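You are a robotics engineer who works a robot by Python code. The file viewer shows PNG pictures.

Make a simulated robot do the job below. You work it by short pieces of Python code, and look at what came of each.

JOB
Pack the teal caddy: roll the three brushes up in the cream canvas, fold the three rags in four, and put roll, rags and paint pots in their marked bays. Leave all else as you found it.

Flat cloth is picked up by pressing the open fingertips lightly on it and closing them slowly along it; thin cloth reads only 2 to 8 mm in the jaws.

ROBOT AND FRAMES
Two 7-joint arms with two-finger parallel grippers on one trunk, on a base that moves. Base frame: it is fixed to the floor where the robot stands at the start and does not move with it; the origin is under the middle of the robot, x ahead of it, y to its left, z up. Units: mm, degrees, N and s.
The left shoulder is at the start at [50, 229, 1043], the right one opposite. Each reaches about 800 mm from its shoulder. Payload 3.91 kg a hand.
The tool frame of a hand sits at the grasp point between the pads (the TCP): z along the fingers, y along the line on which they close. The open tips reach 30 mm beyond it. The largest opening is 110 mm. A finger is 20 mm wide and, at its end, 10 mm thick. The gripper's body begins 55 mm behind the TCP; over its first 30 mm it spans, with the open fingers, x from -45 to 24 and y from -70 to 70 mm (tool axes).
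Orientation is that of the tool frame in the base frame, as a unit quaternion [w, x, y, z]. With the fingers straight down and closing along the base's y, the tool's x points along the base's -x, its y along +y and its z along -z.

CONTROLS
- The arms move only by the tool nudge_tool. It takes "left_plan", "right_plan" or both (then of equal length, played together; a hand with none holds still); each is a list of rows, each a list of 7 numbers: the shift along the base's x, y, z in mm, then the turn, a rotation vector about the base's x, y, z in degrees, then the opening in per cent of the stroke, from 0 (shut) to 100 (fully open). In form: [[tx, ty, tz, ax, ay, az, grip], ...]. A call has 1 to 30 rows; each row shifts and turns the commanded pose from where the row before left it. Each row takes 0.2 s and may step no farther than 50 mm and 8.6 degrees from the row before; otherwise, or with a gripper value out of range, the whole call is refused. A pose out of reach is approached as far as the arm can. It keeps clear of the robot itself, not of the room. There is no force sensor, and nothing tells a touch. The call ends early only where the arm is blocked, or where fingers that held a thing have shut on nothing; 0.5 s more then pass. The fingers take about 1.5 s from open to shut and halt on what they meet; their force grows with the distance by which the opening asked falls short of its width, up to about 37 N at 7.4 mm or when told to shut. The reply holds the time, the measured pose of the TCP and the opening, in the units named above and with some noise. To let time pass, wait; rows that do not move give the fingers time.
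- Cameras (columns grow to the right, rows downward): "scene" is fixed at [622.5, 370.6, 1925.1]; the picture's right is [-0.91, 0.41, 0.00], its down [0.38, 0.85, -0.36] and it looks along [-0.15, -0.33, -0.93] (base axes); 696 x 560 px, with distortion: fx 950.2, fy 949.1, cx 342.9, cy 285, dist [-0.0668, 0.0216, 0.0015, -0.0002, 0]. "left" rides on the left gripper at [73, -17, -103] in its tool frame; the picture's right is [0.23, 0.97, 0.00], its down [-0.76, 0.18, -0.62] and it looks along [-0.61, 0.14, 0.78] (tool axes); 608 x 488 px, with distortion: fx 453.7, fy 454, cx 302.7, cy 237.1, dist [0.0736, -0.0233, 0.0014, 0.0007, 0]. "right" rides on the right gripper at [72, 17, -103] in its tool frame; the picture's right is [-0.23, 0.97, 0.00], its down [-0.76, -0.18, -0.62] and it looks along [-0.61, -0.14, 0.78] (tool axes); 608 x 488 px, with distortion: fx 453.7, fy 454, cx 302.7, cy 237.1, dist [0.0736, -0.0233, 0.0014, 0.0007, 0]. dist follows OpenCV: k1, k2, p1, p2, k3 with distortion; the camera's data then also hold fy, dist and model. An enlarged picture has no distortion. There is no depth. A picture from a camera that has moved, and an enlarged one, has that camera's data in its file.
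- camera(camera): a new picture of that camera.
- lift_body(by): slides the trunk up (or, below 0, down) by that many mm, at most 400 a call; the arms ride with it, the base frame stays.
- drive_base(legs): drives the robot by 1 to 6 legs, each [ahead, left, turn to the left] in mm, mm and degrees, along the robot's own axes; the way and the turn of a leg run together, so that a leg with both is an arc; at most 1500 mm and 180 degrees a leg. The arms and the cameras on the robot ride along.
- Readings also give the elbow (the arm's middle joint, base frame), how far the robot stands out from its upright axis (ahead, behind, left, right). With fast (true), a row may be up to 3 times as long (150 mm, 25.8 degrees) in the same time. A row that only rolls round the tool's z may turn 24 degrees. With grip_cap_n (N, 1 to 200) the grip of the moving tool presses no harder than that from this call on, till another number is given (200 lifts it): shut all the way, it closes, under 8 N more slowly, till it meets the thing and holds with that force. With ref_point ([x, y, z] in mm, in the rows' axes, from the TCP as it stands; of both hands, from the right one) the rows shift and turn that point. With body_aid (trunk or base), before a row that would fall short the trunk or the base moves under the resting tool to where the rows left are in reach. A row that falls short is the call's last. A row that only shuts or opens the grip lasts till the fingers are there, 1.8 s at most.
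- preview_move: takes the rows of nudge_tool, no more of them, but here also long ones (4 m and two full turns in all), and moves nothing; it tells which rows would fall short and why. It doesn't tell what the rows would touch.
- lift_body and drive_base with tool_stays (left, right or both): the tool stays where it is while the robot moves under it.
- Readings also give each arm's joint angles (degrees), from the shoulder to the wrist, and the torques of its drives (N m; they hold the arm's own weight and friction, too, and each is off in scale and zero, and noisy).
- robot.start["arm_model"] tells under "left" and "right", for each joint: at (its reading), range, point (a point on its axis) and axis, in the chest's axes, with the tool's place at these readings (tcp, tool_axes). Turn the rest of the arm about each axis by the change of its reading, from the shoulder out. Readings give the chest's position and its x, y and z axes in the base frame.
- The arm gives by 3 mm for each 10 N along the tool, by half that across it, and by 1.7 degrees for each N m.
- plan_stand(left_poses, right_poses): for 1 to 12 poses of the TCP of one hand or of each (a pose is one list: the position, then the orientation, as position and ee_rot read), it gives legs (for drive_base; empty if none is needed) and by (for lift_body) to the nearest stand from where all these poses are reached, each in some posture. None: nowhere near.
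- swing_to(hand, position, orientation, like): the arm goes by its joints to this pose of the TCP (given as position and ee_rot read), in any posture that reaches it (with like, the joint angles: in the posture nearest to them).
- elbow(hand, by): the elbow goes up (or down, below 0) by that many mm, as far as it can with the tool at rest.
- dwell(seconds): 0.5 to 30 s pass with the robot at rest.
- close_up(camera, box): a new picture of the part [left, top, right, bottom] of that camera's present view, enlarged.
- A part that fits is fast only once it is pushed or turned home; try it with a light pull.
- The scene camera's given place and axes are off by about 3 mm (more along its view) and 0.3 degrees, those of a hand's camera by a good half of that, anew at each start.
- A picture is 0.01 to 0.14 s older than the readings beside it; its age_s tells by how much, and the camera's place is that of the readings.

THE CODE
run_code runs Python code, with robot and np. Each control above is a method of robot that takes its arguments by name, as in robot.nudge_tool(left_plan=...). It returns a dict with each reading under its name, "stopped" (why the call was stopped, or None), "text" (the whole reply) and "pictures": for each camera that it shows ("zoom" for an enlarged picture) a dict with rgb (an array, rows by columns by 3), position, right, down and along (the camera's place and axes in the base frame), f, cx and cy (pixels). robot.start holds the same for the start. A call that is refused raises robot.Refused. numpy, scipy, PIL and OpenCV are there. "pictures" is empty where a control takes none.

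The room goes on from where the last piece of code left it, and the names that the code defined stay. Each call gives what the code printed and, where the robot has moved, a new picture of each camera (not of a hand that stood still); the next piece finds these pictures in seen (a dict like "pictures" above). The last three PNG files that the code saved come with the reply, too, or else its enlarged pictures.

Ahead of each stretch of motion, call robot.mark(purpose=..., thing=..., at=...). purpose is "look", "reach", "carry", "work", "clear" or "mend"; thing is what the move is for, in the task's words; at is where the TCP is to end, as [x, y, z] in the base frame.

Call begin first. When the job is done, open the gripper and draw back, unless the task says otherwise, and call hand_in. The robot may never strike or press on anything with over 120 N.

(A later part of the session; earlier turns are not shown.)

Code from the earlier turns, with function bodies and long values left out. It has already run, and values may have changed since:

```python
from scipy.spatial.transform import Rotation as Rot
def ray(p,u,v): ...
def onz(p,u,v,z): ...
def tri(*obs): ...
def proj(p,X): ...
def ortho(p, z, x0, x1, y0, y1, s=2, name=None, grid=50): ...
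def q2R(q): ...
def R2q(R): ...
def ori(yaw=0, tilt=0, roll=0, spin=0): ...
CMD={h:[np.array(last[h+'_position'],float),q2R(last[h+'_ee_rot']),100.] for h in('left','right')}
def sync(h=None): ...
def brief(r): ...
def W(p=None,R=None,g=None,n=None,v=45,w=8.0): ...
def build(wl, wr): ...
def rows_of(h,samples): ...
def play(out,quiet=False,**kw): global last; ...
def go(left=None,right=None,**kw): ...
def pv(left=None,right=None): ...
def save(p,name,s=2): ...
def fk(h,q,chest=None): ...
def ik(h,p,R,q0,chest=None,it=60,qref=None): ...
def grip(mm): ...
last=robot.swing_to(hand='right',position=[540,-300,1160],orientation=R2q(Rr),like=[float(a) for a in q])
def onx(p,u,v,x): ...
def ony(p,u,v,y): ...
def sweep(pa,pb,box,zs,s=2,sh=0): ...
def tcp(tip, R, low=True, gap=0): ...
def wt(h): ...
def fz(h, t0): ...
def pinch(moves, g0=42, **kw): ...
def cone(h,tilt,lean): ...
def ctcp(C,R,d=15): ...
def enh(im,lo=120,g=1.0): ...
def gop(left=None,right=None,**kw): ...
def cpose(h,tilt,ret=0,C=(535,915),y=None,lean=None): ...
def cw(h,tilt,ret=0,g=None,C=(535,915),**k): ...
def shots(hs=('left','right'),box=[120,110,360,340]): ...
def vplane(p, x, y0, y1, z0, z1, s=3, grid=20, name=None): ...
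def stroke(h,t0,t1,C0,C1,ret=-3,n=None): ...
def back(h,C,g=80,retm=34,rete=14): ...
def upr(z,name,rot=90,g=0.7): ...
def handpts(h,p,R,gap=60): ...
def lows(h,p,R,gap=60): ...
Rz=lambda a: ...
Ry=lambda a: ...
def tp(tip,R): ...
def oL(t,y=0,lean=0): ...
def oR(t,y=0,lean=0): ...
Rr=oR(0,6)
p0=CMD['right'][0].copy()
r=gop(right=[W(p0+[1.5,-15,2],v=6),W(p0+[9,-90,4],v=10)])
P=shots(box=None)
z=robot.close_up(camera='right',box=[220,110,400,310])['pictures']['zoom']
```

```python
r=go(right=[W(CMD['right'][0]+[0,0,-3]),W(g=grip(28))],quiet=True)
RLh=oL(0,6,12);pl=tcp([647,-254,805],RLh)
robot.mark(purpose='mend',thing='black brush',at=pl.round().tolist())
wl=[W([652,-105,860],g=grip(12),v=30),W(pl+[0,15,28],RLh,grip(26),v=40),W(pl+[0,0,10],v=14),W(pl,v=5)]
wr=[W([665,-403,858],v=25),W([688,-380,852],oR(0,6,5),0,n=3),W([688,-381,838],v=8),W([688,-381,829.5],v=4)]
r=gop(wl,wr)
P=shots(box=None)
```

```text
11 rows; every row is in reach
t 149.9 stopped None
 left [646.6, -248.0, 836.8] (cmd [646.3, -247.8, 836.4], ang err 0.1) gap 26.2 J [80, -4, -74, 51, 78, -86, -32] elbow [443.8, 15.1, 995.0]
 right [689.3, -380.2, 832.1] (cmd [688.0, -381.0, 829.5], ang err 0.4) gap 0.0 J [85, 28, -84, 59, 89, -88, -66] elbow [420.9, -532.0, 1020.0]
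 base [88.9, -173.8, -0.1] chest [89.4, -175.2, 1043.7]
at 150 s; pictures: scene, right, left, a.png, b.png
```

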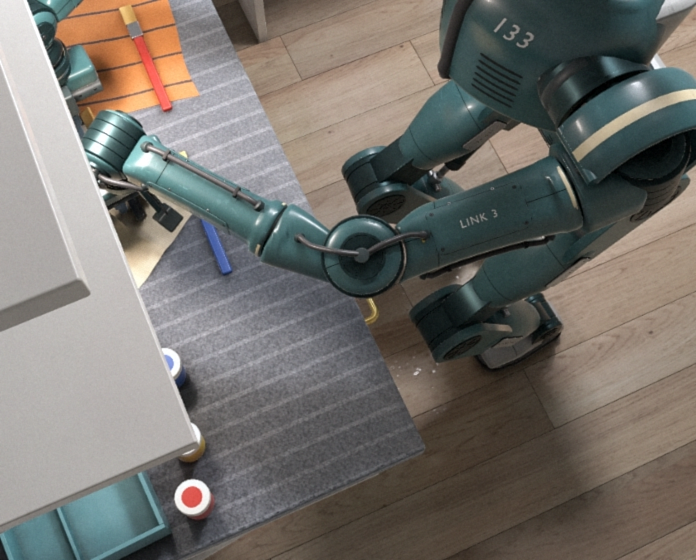

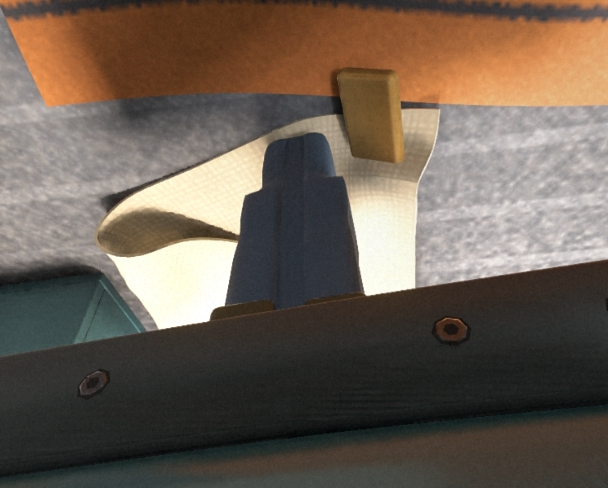

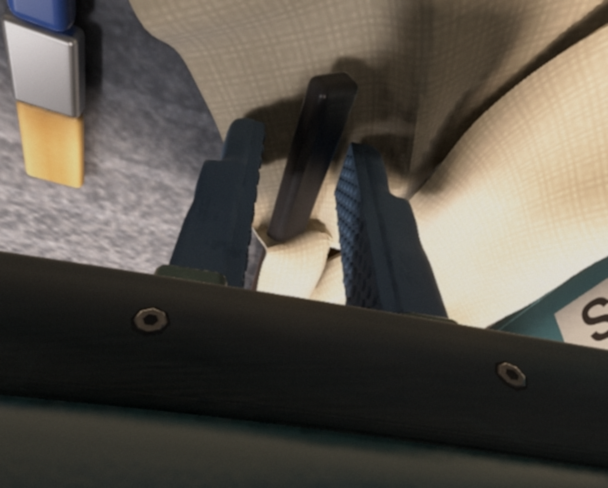

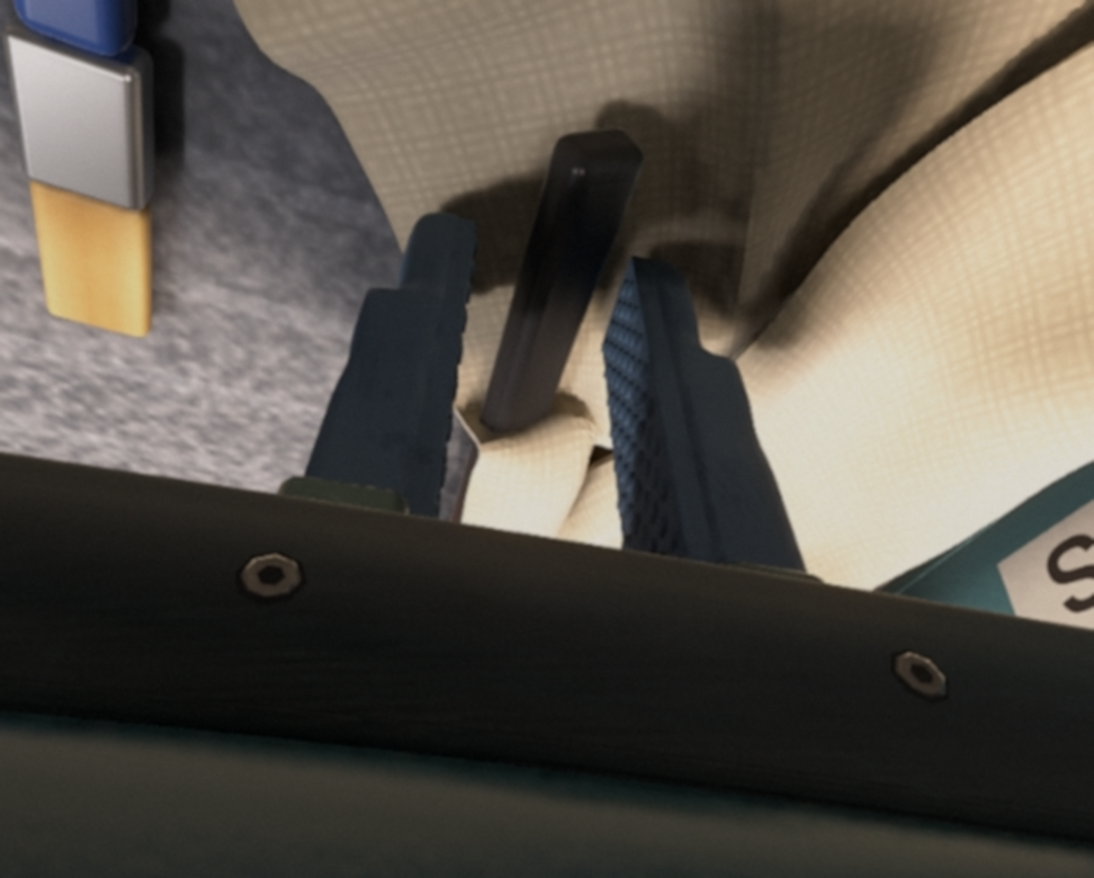

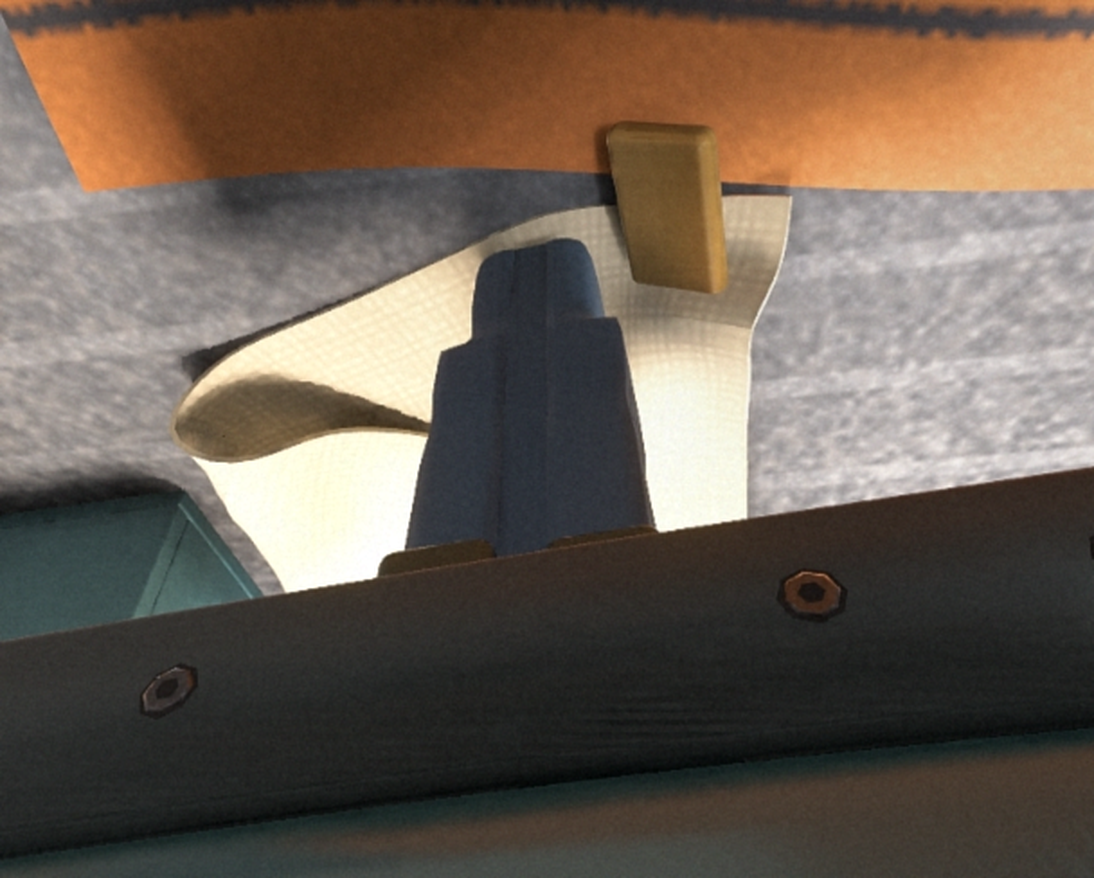

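```python
r=go(left=[W(g=0)],grip_cap_n=25,quiet=True);print(last['left_finger_gap'])
p0=CMD['left'][0].copy()
r=gop(left=[W(p0+[-4.5,40,1],v=6)])
P=shots(box=[50,70,250,300]);print(wt('left'))
```

```text
15.3
7 rows; every row is in reach
t 152.9 stopped None
 left [642.9, -207.6, 837.2] (cmd [641.8, -207.8, 837.4], ang err 0.1) gap 15.3 J [79, 5, -74, 61, 79, -87, -30] elbow [446.0, 60.1, 990.0]
 right [688.6, -380.2, 830.0] (cmd [688.0, -381.0, 829.5], ang err 0.4) gap 0.0 J [85, 28, -84, 59, 89, -88, -66] elbow [421.1, -533.1, 1019.0]
 base [88.9, -173.8, -0.1] chest [89.4, -175.1, 1043.2]
[17.26 -0.92  3.88  0.15  0.19  0.14 -0.08]
at 153 s; pictures: scene, left, a.png, b.png, c.png
```

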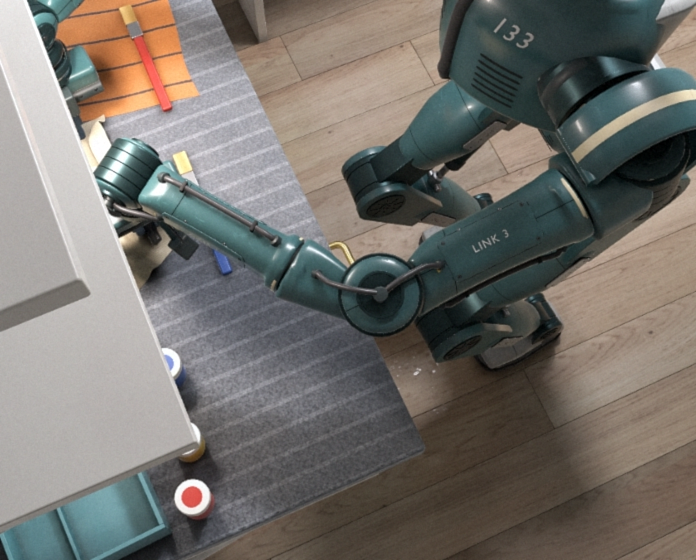

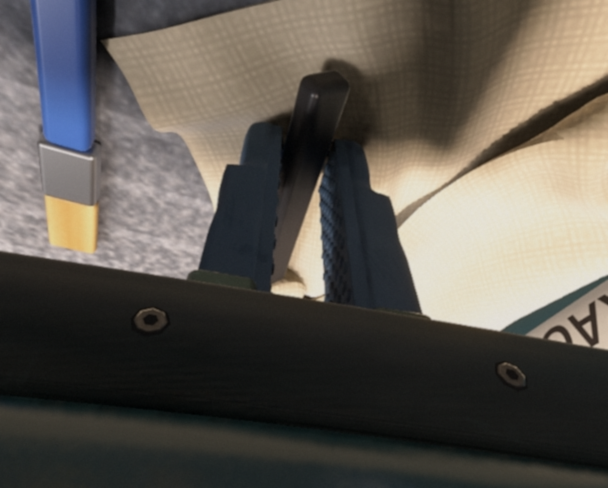

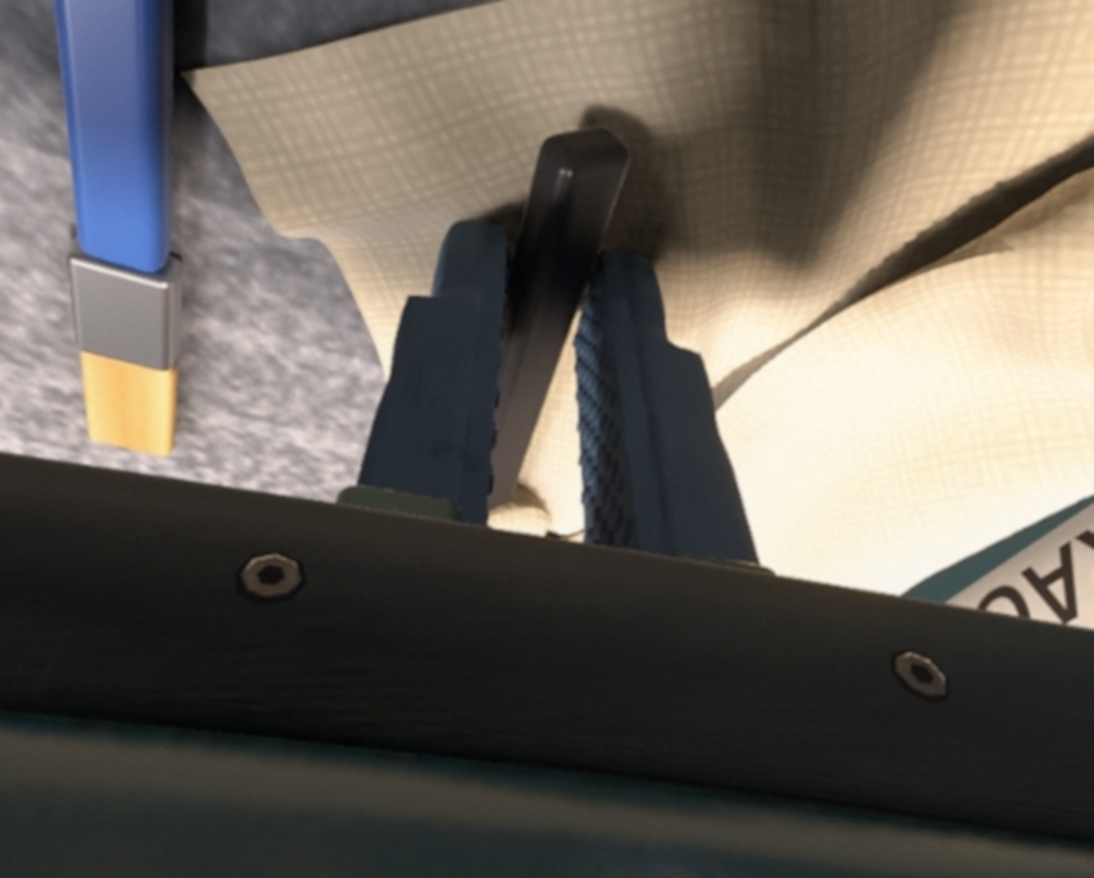

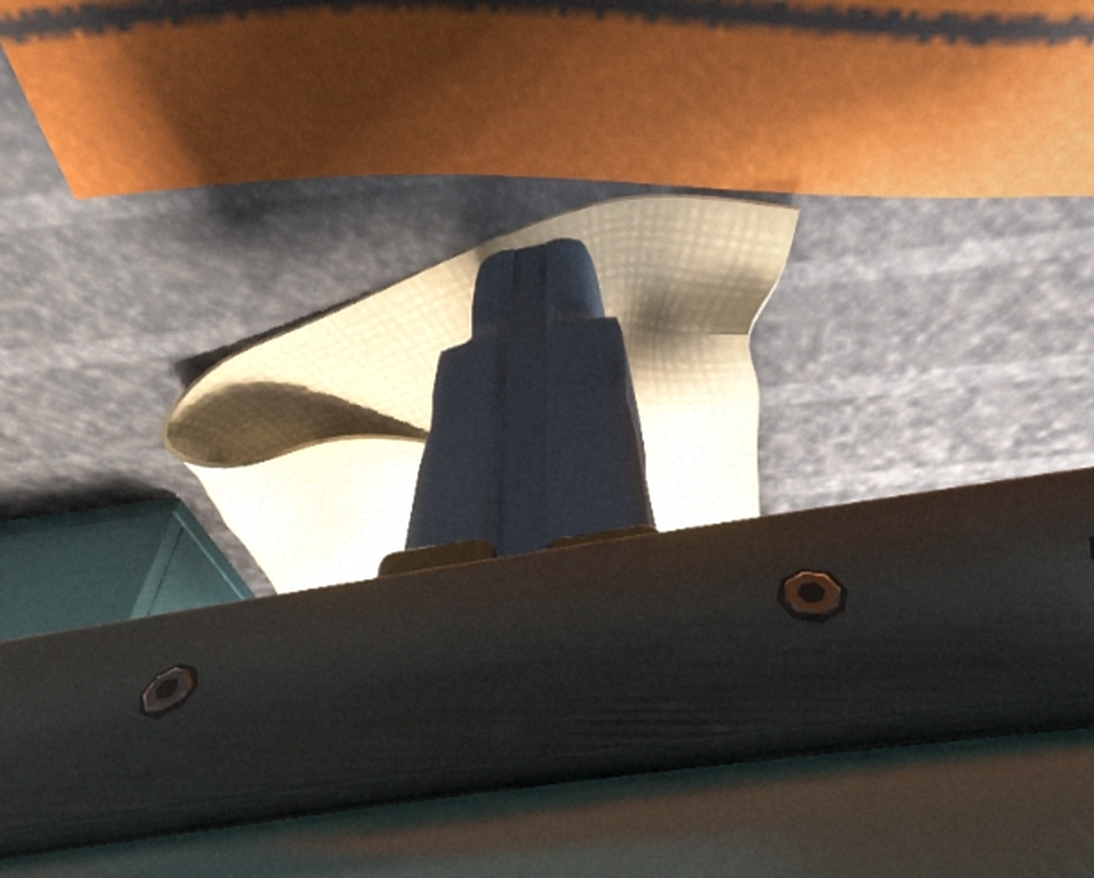

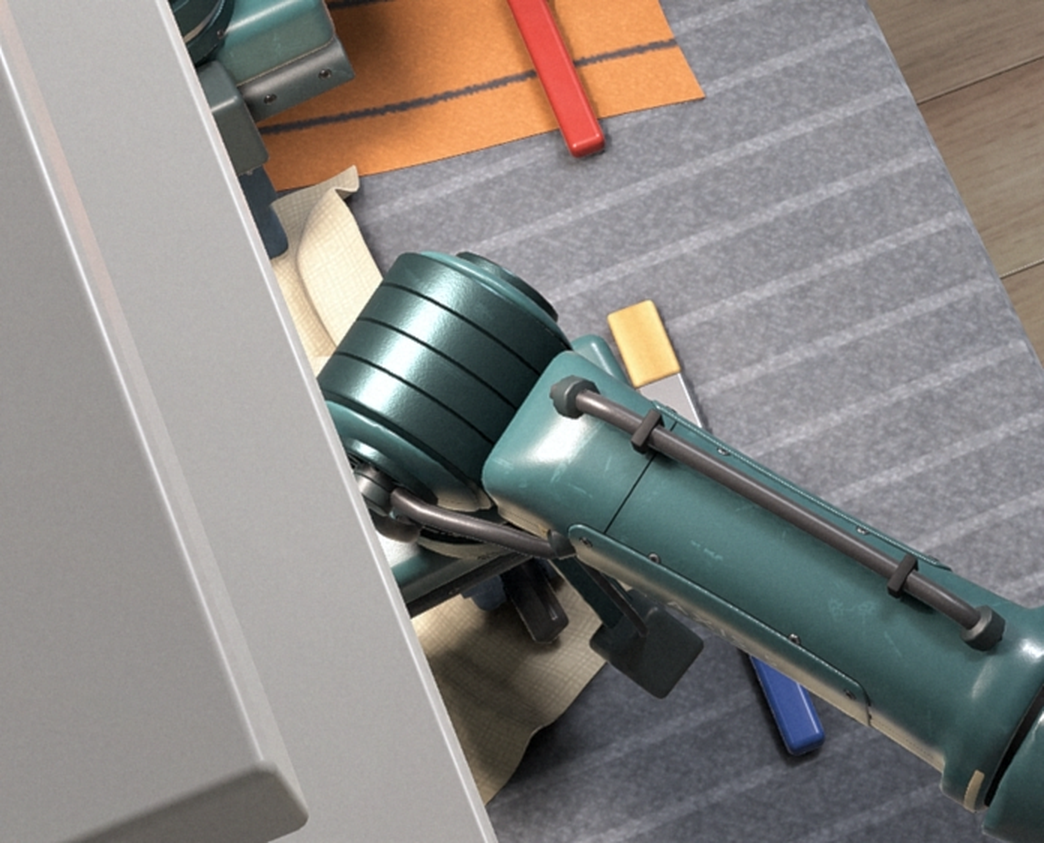

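```python
H=np.array([652,-285,810.]);p0,R0_=CMD['left'][0].copy(),CMD['left'][1]
ws=[]
for a,sh,t in((-14,[-5,0,2],6),(-27,[-12,0,2],12),(-27,[-22,-25,1],12)):
    ax=Rz(6+a).apply([0,1,0]);Q=Rot.from_rotvec(-np.radians(t)*ax)*Rz(a)
    ws.append(W(H+Q.apply(p0-H)+sh,Q*R0_,v=8,w=4))
print(lows('left',ws[-1]['p'],ws[-1]['R'],15))
r=gop(left=ws)
P=shots(box=[50,70,250,300])
```

```text
{'body': 870, 'cam': 902, 'fing': 803, 'wrist': 966}
12 rows; every row is in reach
t 155.6 stopped None
 left [651.0, -234.5, 837.7] (cmd [650.7, -234.6, 837.4], ang err 0.3) gap 15.3 J [79, 3, -75, 62, 76, -81, -56] elbow [446.0, 52.0, 986.9]
 right [688.6, -380.3, 830.0] (cmd [688.0, -381.0, 829.5], ang err 0.4) gap 0.0 J [85, 28, -84, 59, 89, -88, -66] elbow [421.1, -533.1, 1019.0]
 base [88.9, -173.8, -0.1] chest [89.4, -175.3, 1043.2]
at 156 s; pictures: scene, left, a.png, b.png, c.png
```

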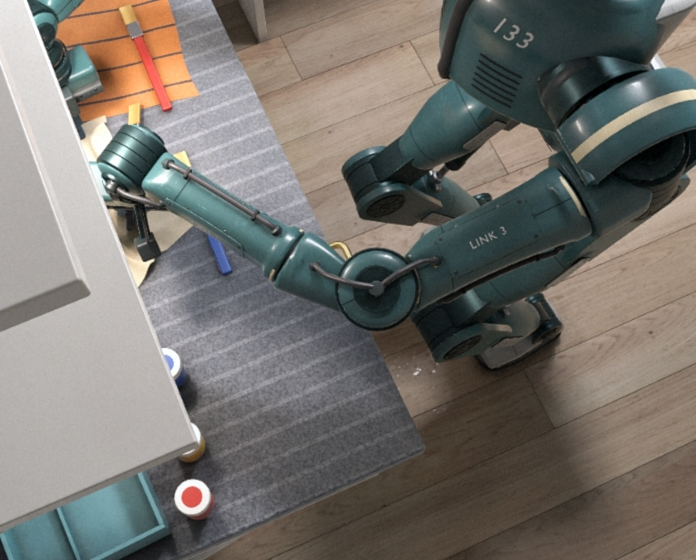

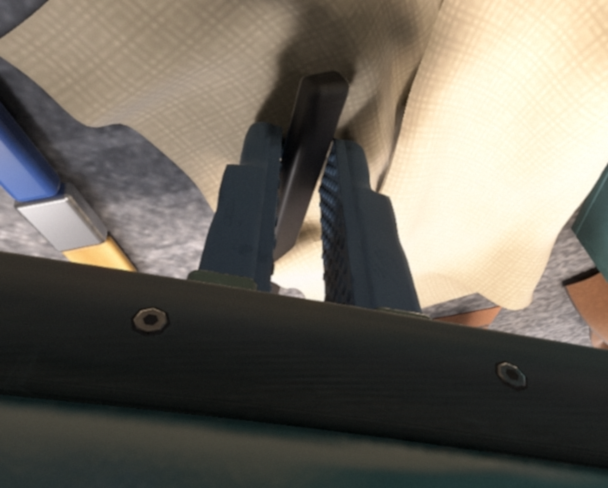

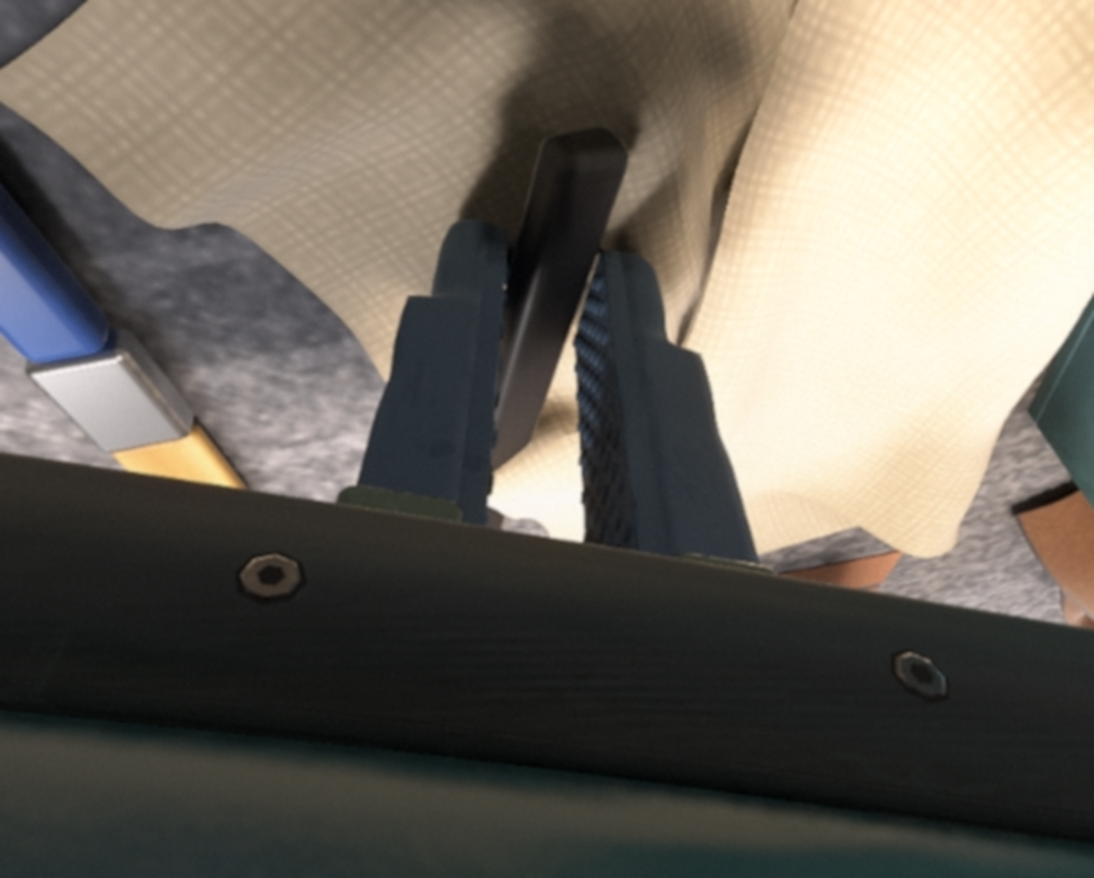

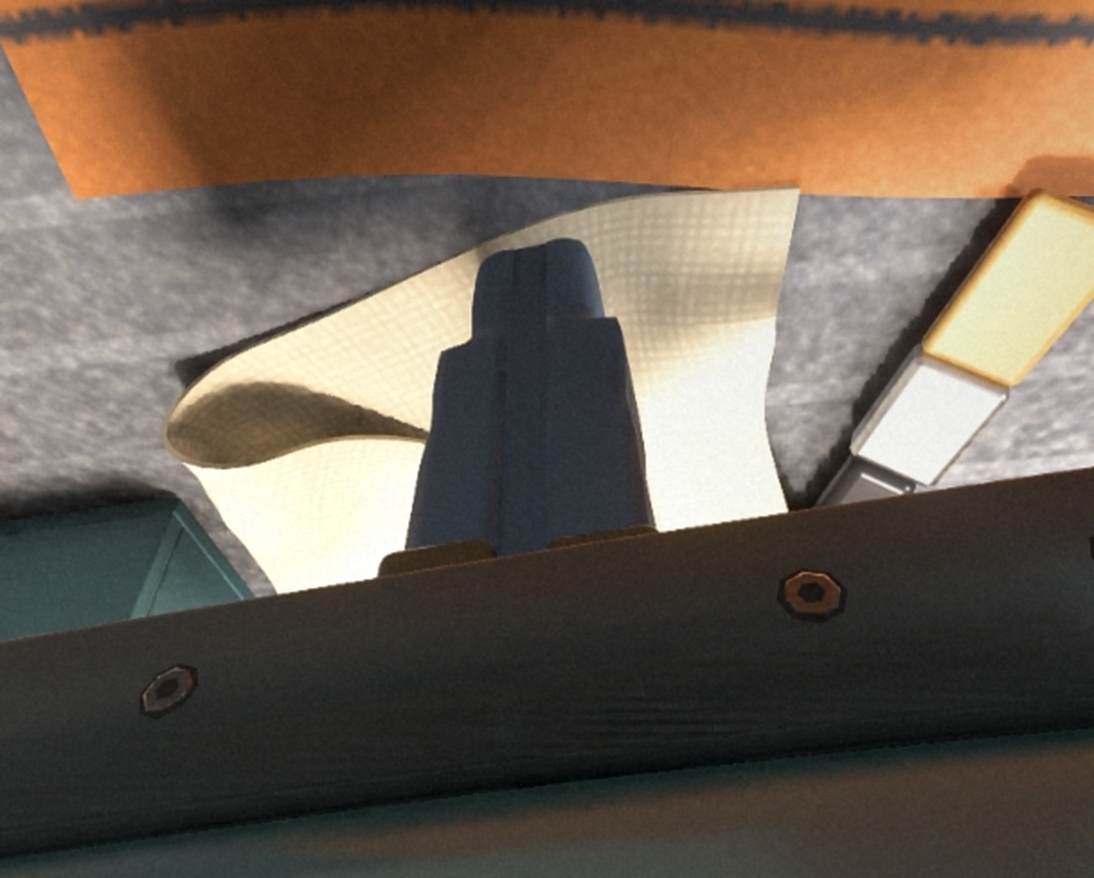

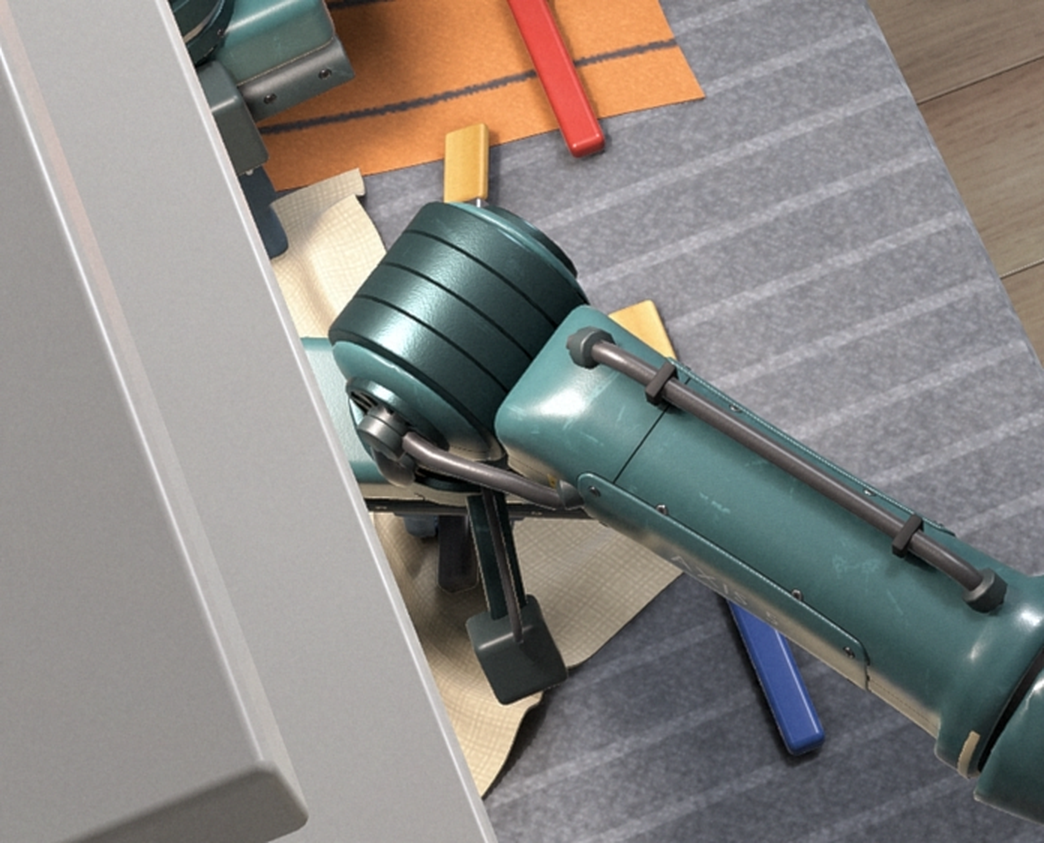

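```python
f=onz(P['right'],517,235,808);b=onz(P['right'],585,125,806);e=onz(P['left'],325,82,815);print(f,b,e)
yaw=np.degrees(np.arctan2(f[0]-e[0],e[1]-f[1]));print(yaw)
r=go(left=[W(g=grip(28))],quiet=True)
Rr=oR(0,yaw);pr=np.r_[f[:2],831.5]
RLp=oL(10,-10,8);pl=tcp([680,-185,800.5],RLp)
robot.mark(purpose='mend',thing='black brush',at=pr.round().tolist())
wl=[W(CMD['left'][0]+[0,5,26],v=14),W(pl+[0,0,22],RLp,0,n=3),W(pl+[0,0,8],v=8),W(pl,v=4)]
wr=[W([680,-380,855],v=14),W(pr+[0,0,24],Rr,grip(34),n=3),W(pr+[0,0,8],v=8),W(pr,v=4)]
r=gop(wl,wr)
P=shots(box=None)
```

```text
[ 615.22905668 -340.37154418  808.        ] [ 603.768087   -381.89319199  806.        ] [ 663.90475168 -210.081269    815.        ]
-20.485398073048366
10 rows; every row is in reach
t 159.3 stopped None
 left [676.4, -179.7, 835.0] (cmd [675.6, -180.0, 832.5], ang err 0.2) gap 0.0 J [80, 7, -76, 60, 75, -83, -50] elbow [447.0, 71.8, 995.1]
 right [615.5, -340.9, 831.0] (cmd [615.2, -340.4, 831.5], ang err 0.2) gap 33.7 J [86, 34, -88, 84, 87, -89, -19] elbow [408.2, -559.2, 1025.1]
 base [88.9, -173.8, -0.1] chest [89.4, -175.2, 1042.0]
at 160 s; pictures: scene, right, left, a.png, b.png
```

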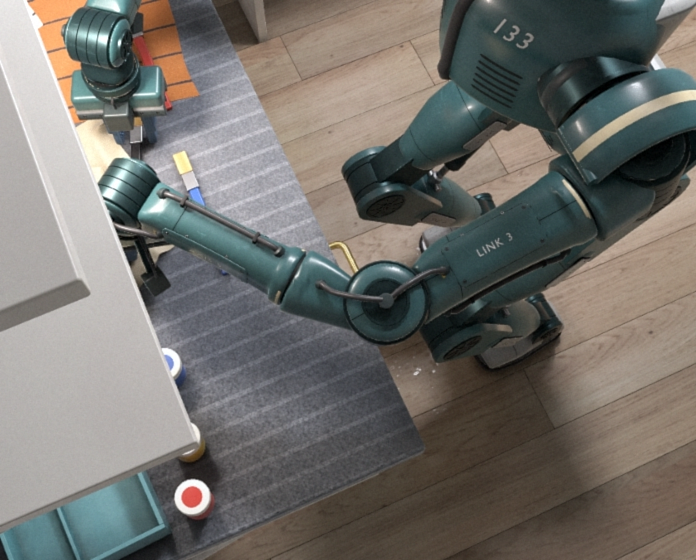

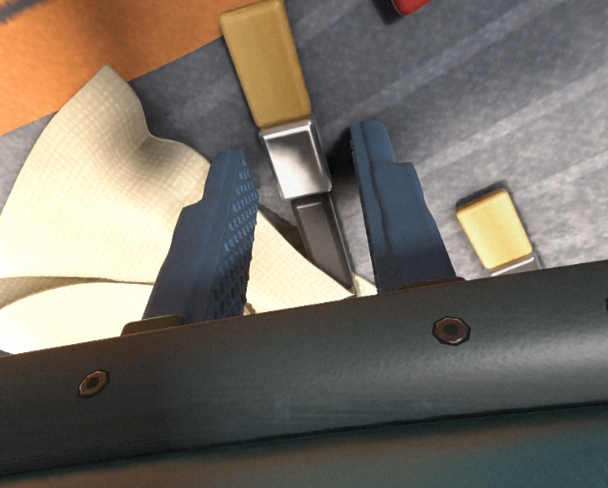

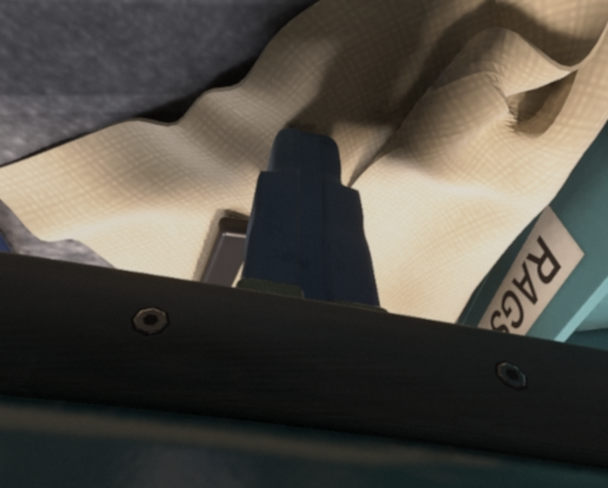

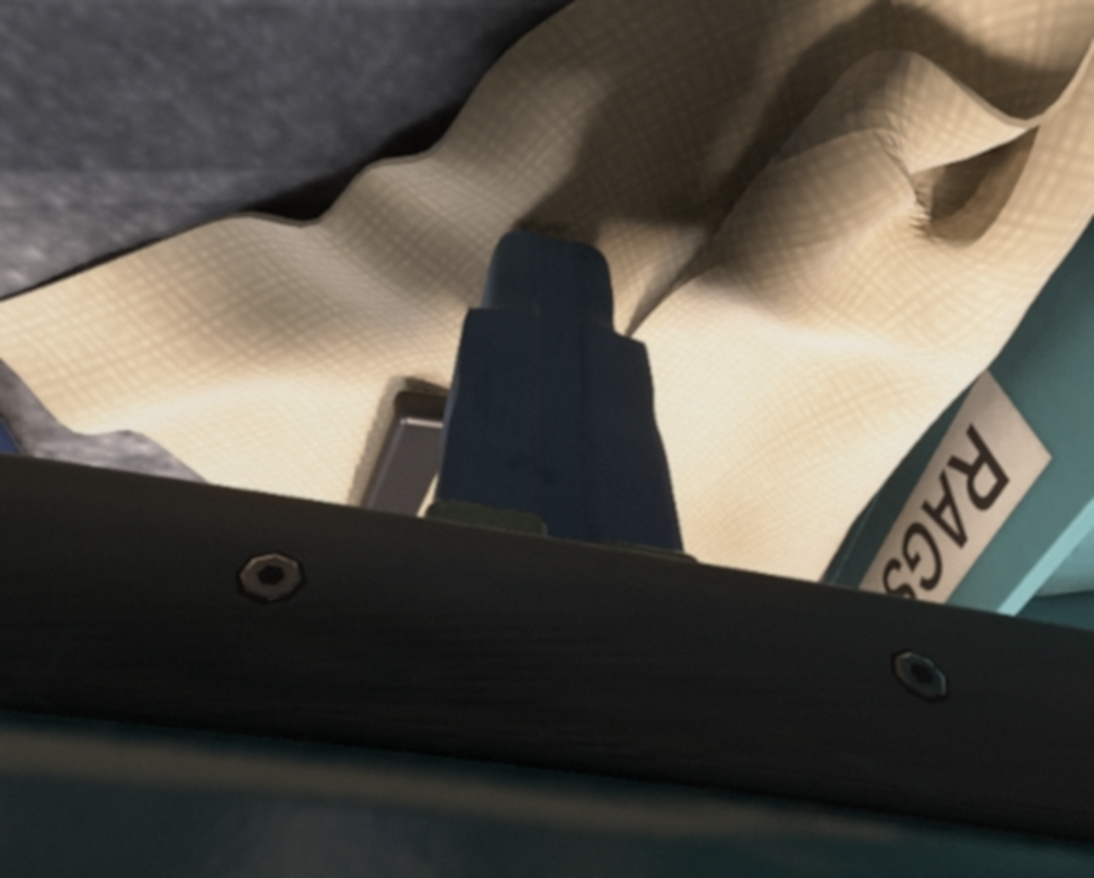

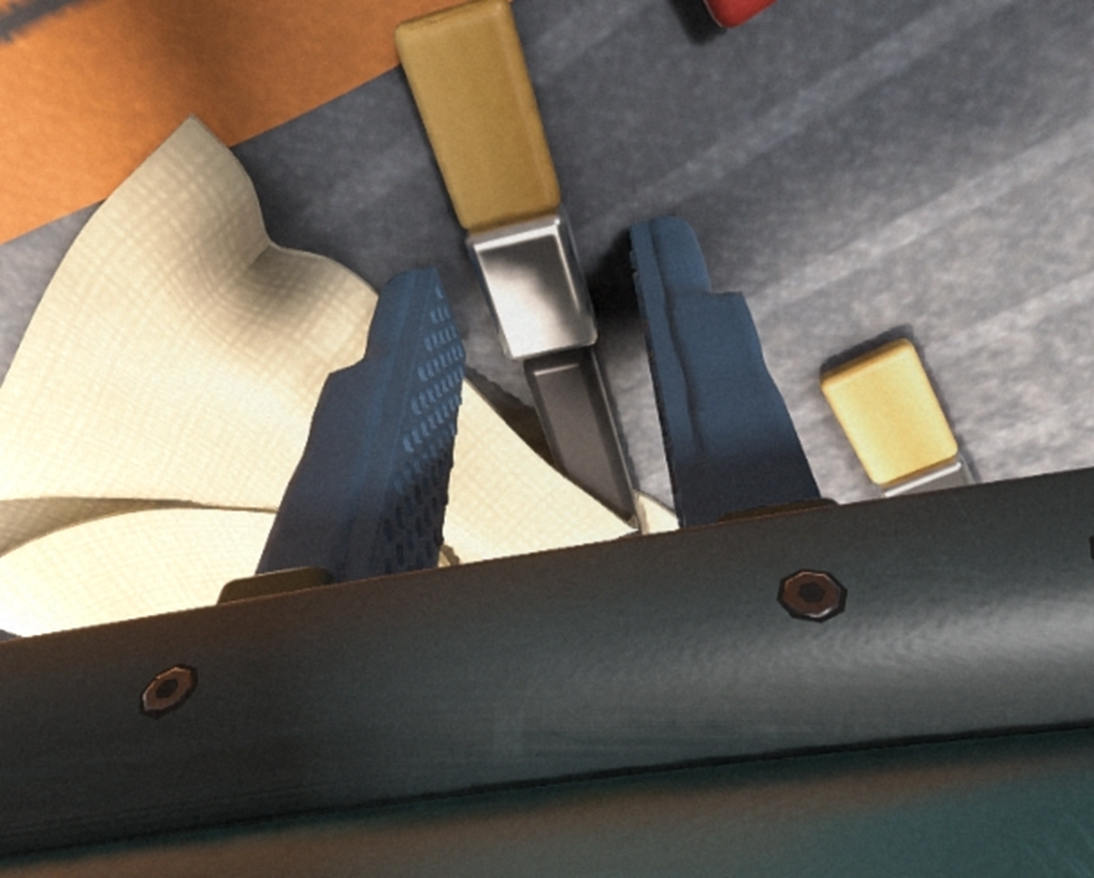

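```python
r=go(right=[W(g=0)],grip_cap_n=25,quiet=True);print(last['right_finger_gap'])
r=gop(right=[W([610,-360,836],oR(0,-18),v=7),W([604,-440,839],oR(0,-10),v=11)])
P=shots(box=[50,40,250,270])
```

```text
17.0
11 rows; every row is in reach
t 167.1 stopped None
 left [676.4, -179.7, 835.0] (cmd [675.6, -180.0, 832.5], ang err 0.2) gap 0.0 J [80, 7, -76, 60, 75, -83, -50] elbow [447.0, 72.1, 993.9]
 right [604.1, -440.5, 837.5] (cmd [604.0, -440.0, 839.0], ang err 0.3) gap 17.0 J [87, 48, -88, 88, 88, -89, -40] elbow [363.0, -620.1, 1030.8]
 base [88.9, -173.8, -0.1] chest [89.2, -175.2, 1041.6]
at 167 s; pictures: scene, right, a.png, b.png, c.png
```

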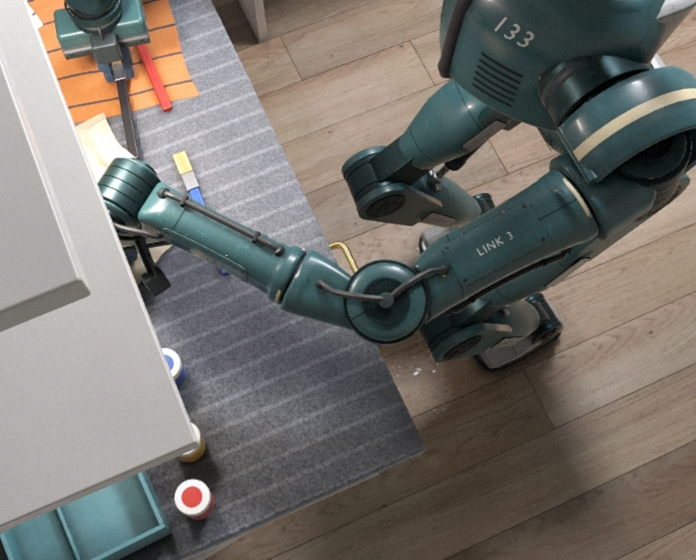

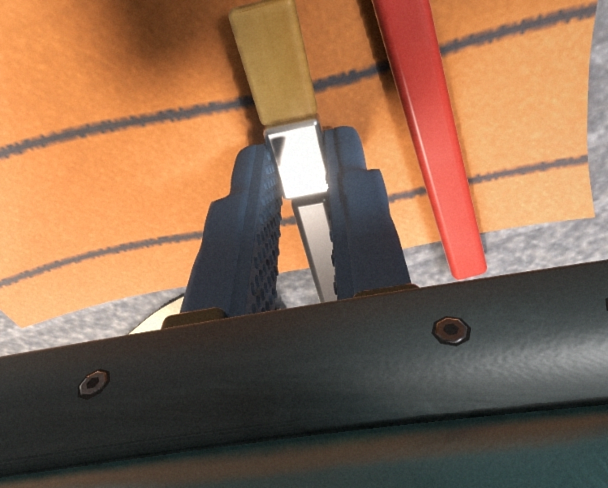

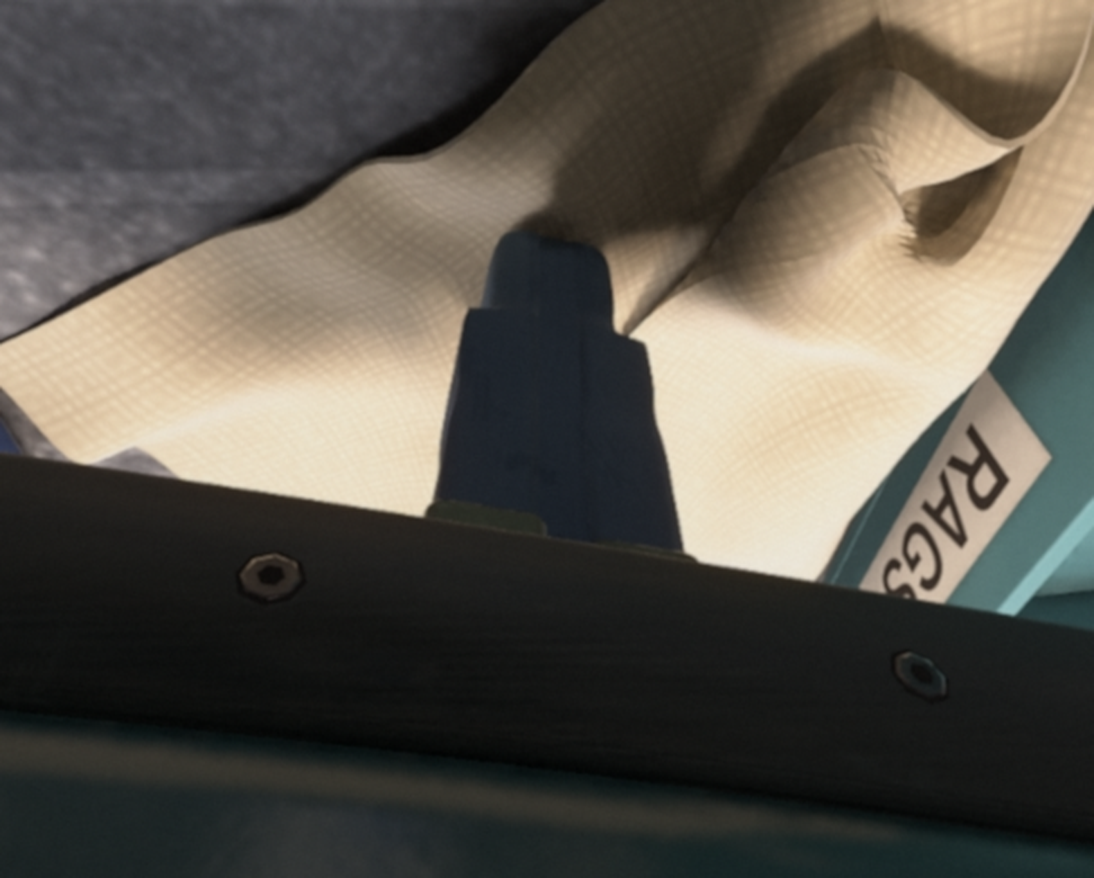

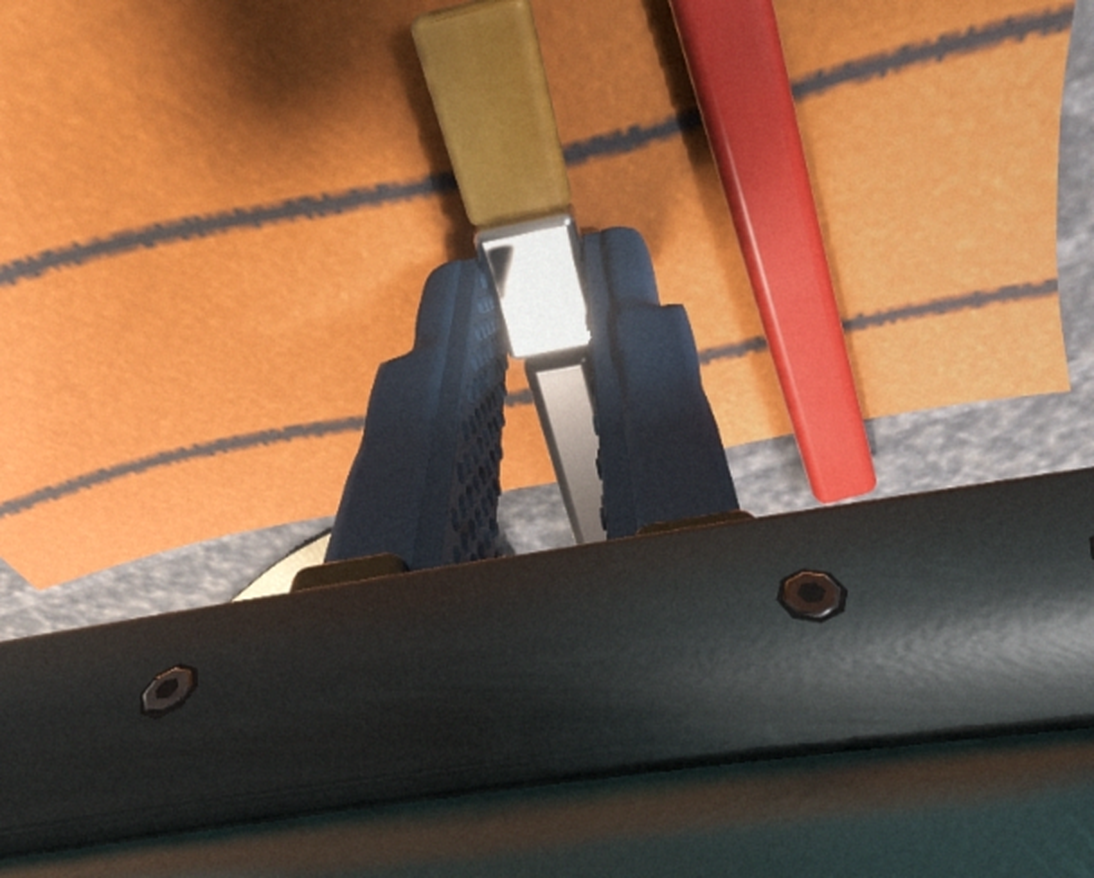

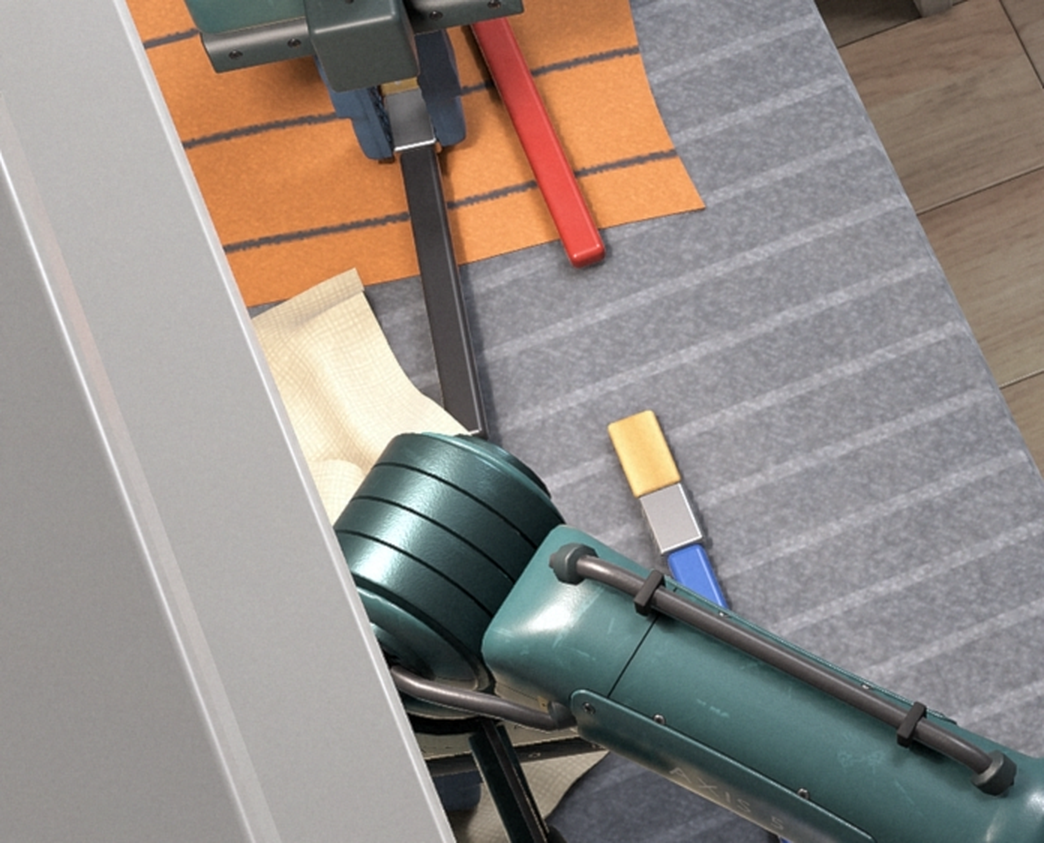

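```python
robot.mark(purpose='mend',thing='black brush',at=[603,-515,833])
wl=[W(),W([660,-178,865],g=grip(15),v=20),W([580,-180,868],oL(0,-1),grip(34)),W([571.5,-185,850],v=20),W([571.5,-185,835],v=8)]
wr=[W([603,-470,842],oR(0,-5),v=15),W([603,-510,840],oR(0,0),v=20),W([603,-515,833]),W(g=grip(30)),W([603,-510,845])]
r=gop(wl,wr)
P=shots(box=[50,20,300,290])
```

```text
13 rows; every row is in reach
t 170.0 stopped None
 left [571.8, -185.1, 834.5] (cmd [571.5, -185.0, 835.0], ang err 0.3) gap 34.0 J [79, 9, -79, 80, 78, -98, -22] elbow [444.9, 85.1, 990.1]
 right [602.9, -510.9, 844.3] (cmd [603.0, -510.0, 845.0], ang err 0.2) gap 30.3 J [87, 55, -87, 85, 88, -90, -60] elbow [334.0, -646.0, 1032.9]
 base [88.9, -173.8, -0.1] chest [89.7, -175.3, 1043.4]
at 170 s; pictures: scene, right, left, a.png, b.png, c.png
```

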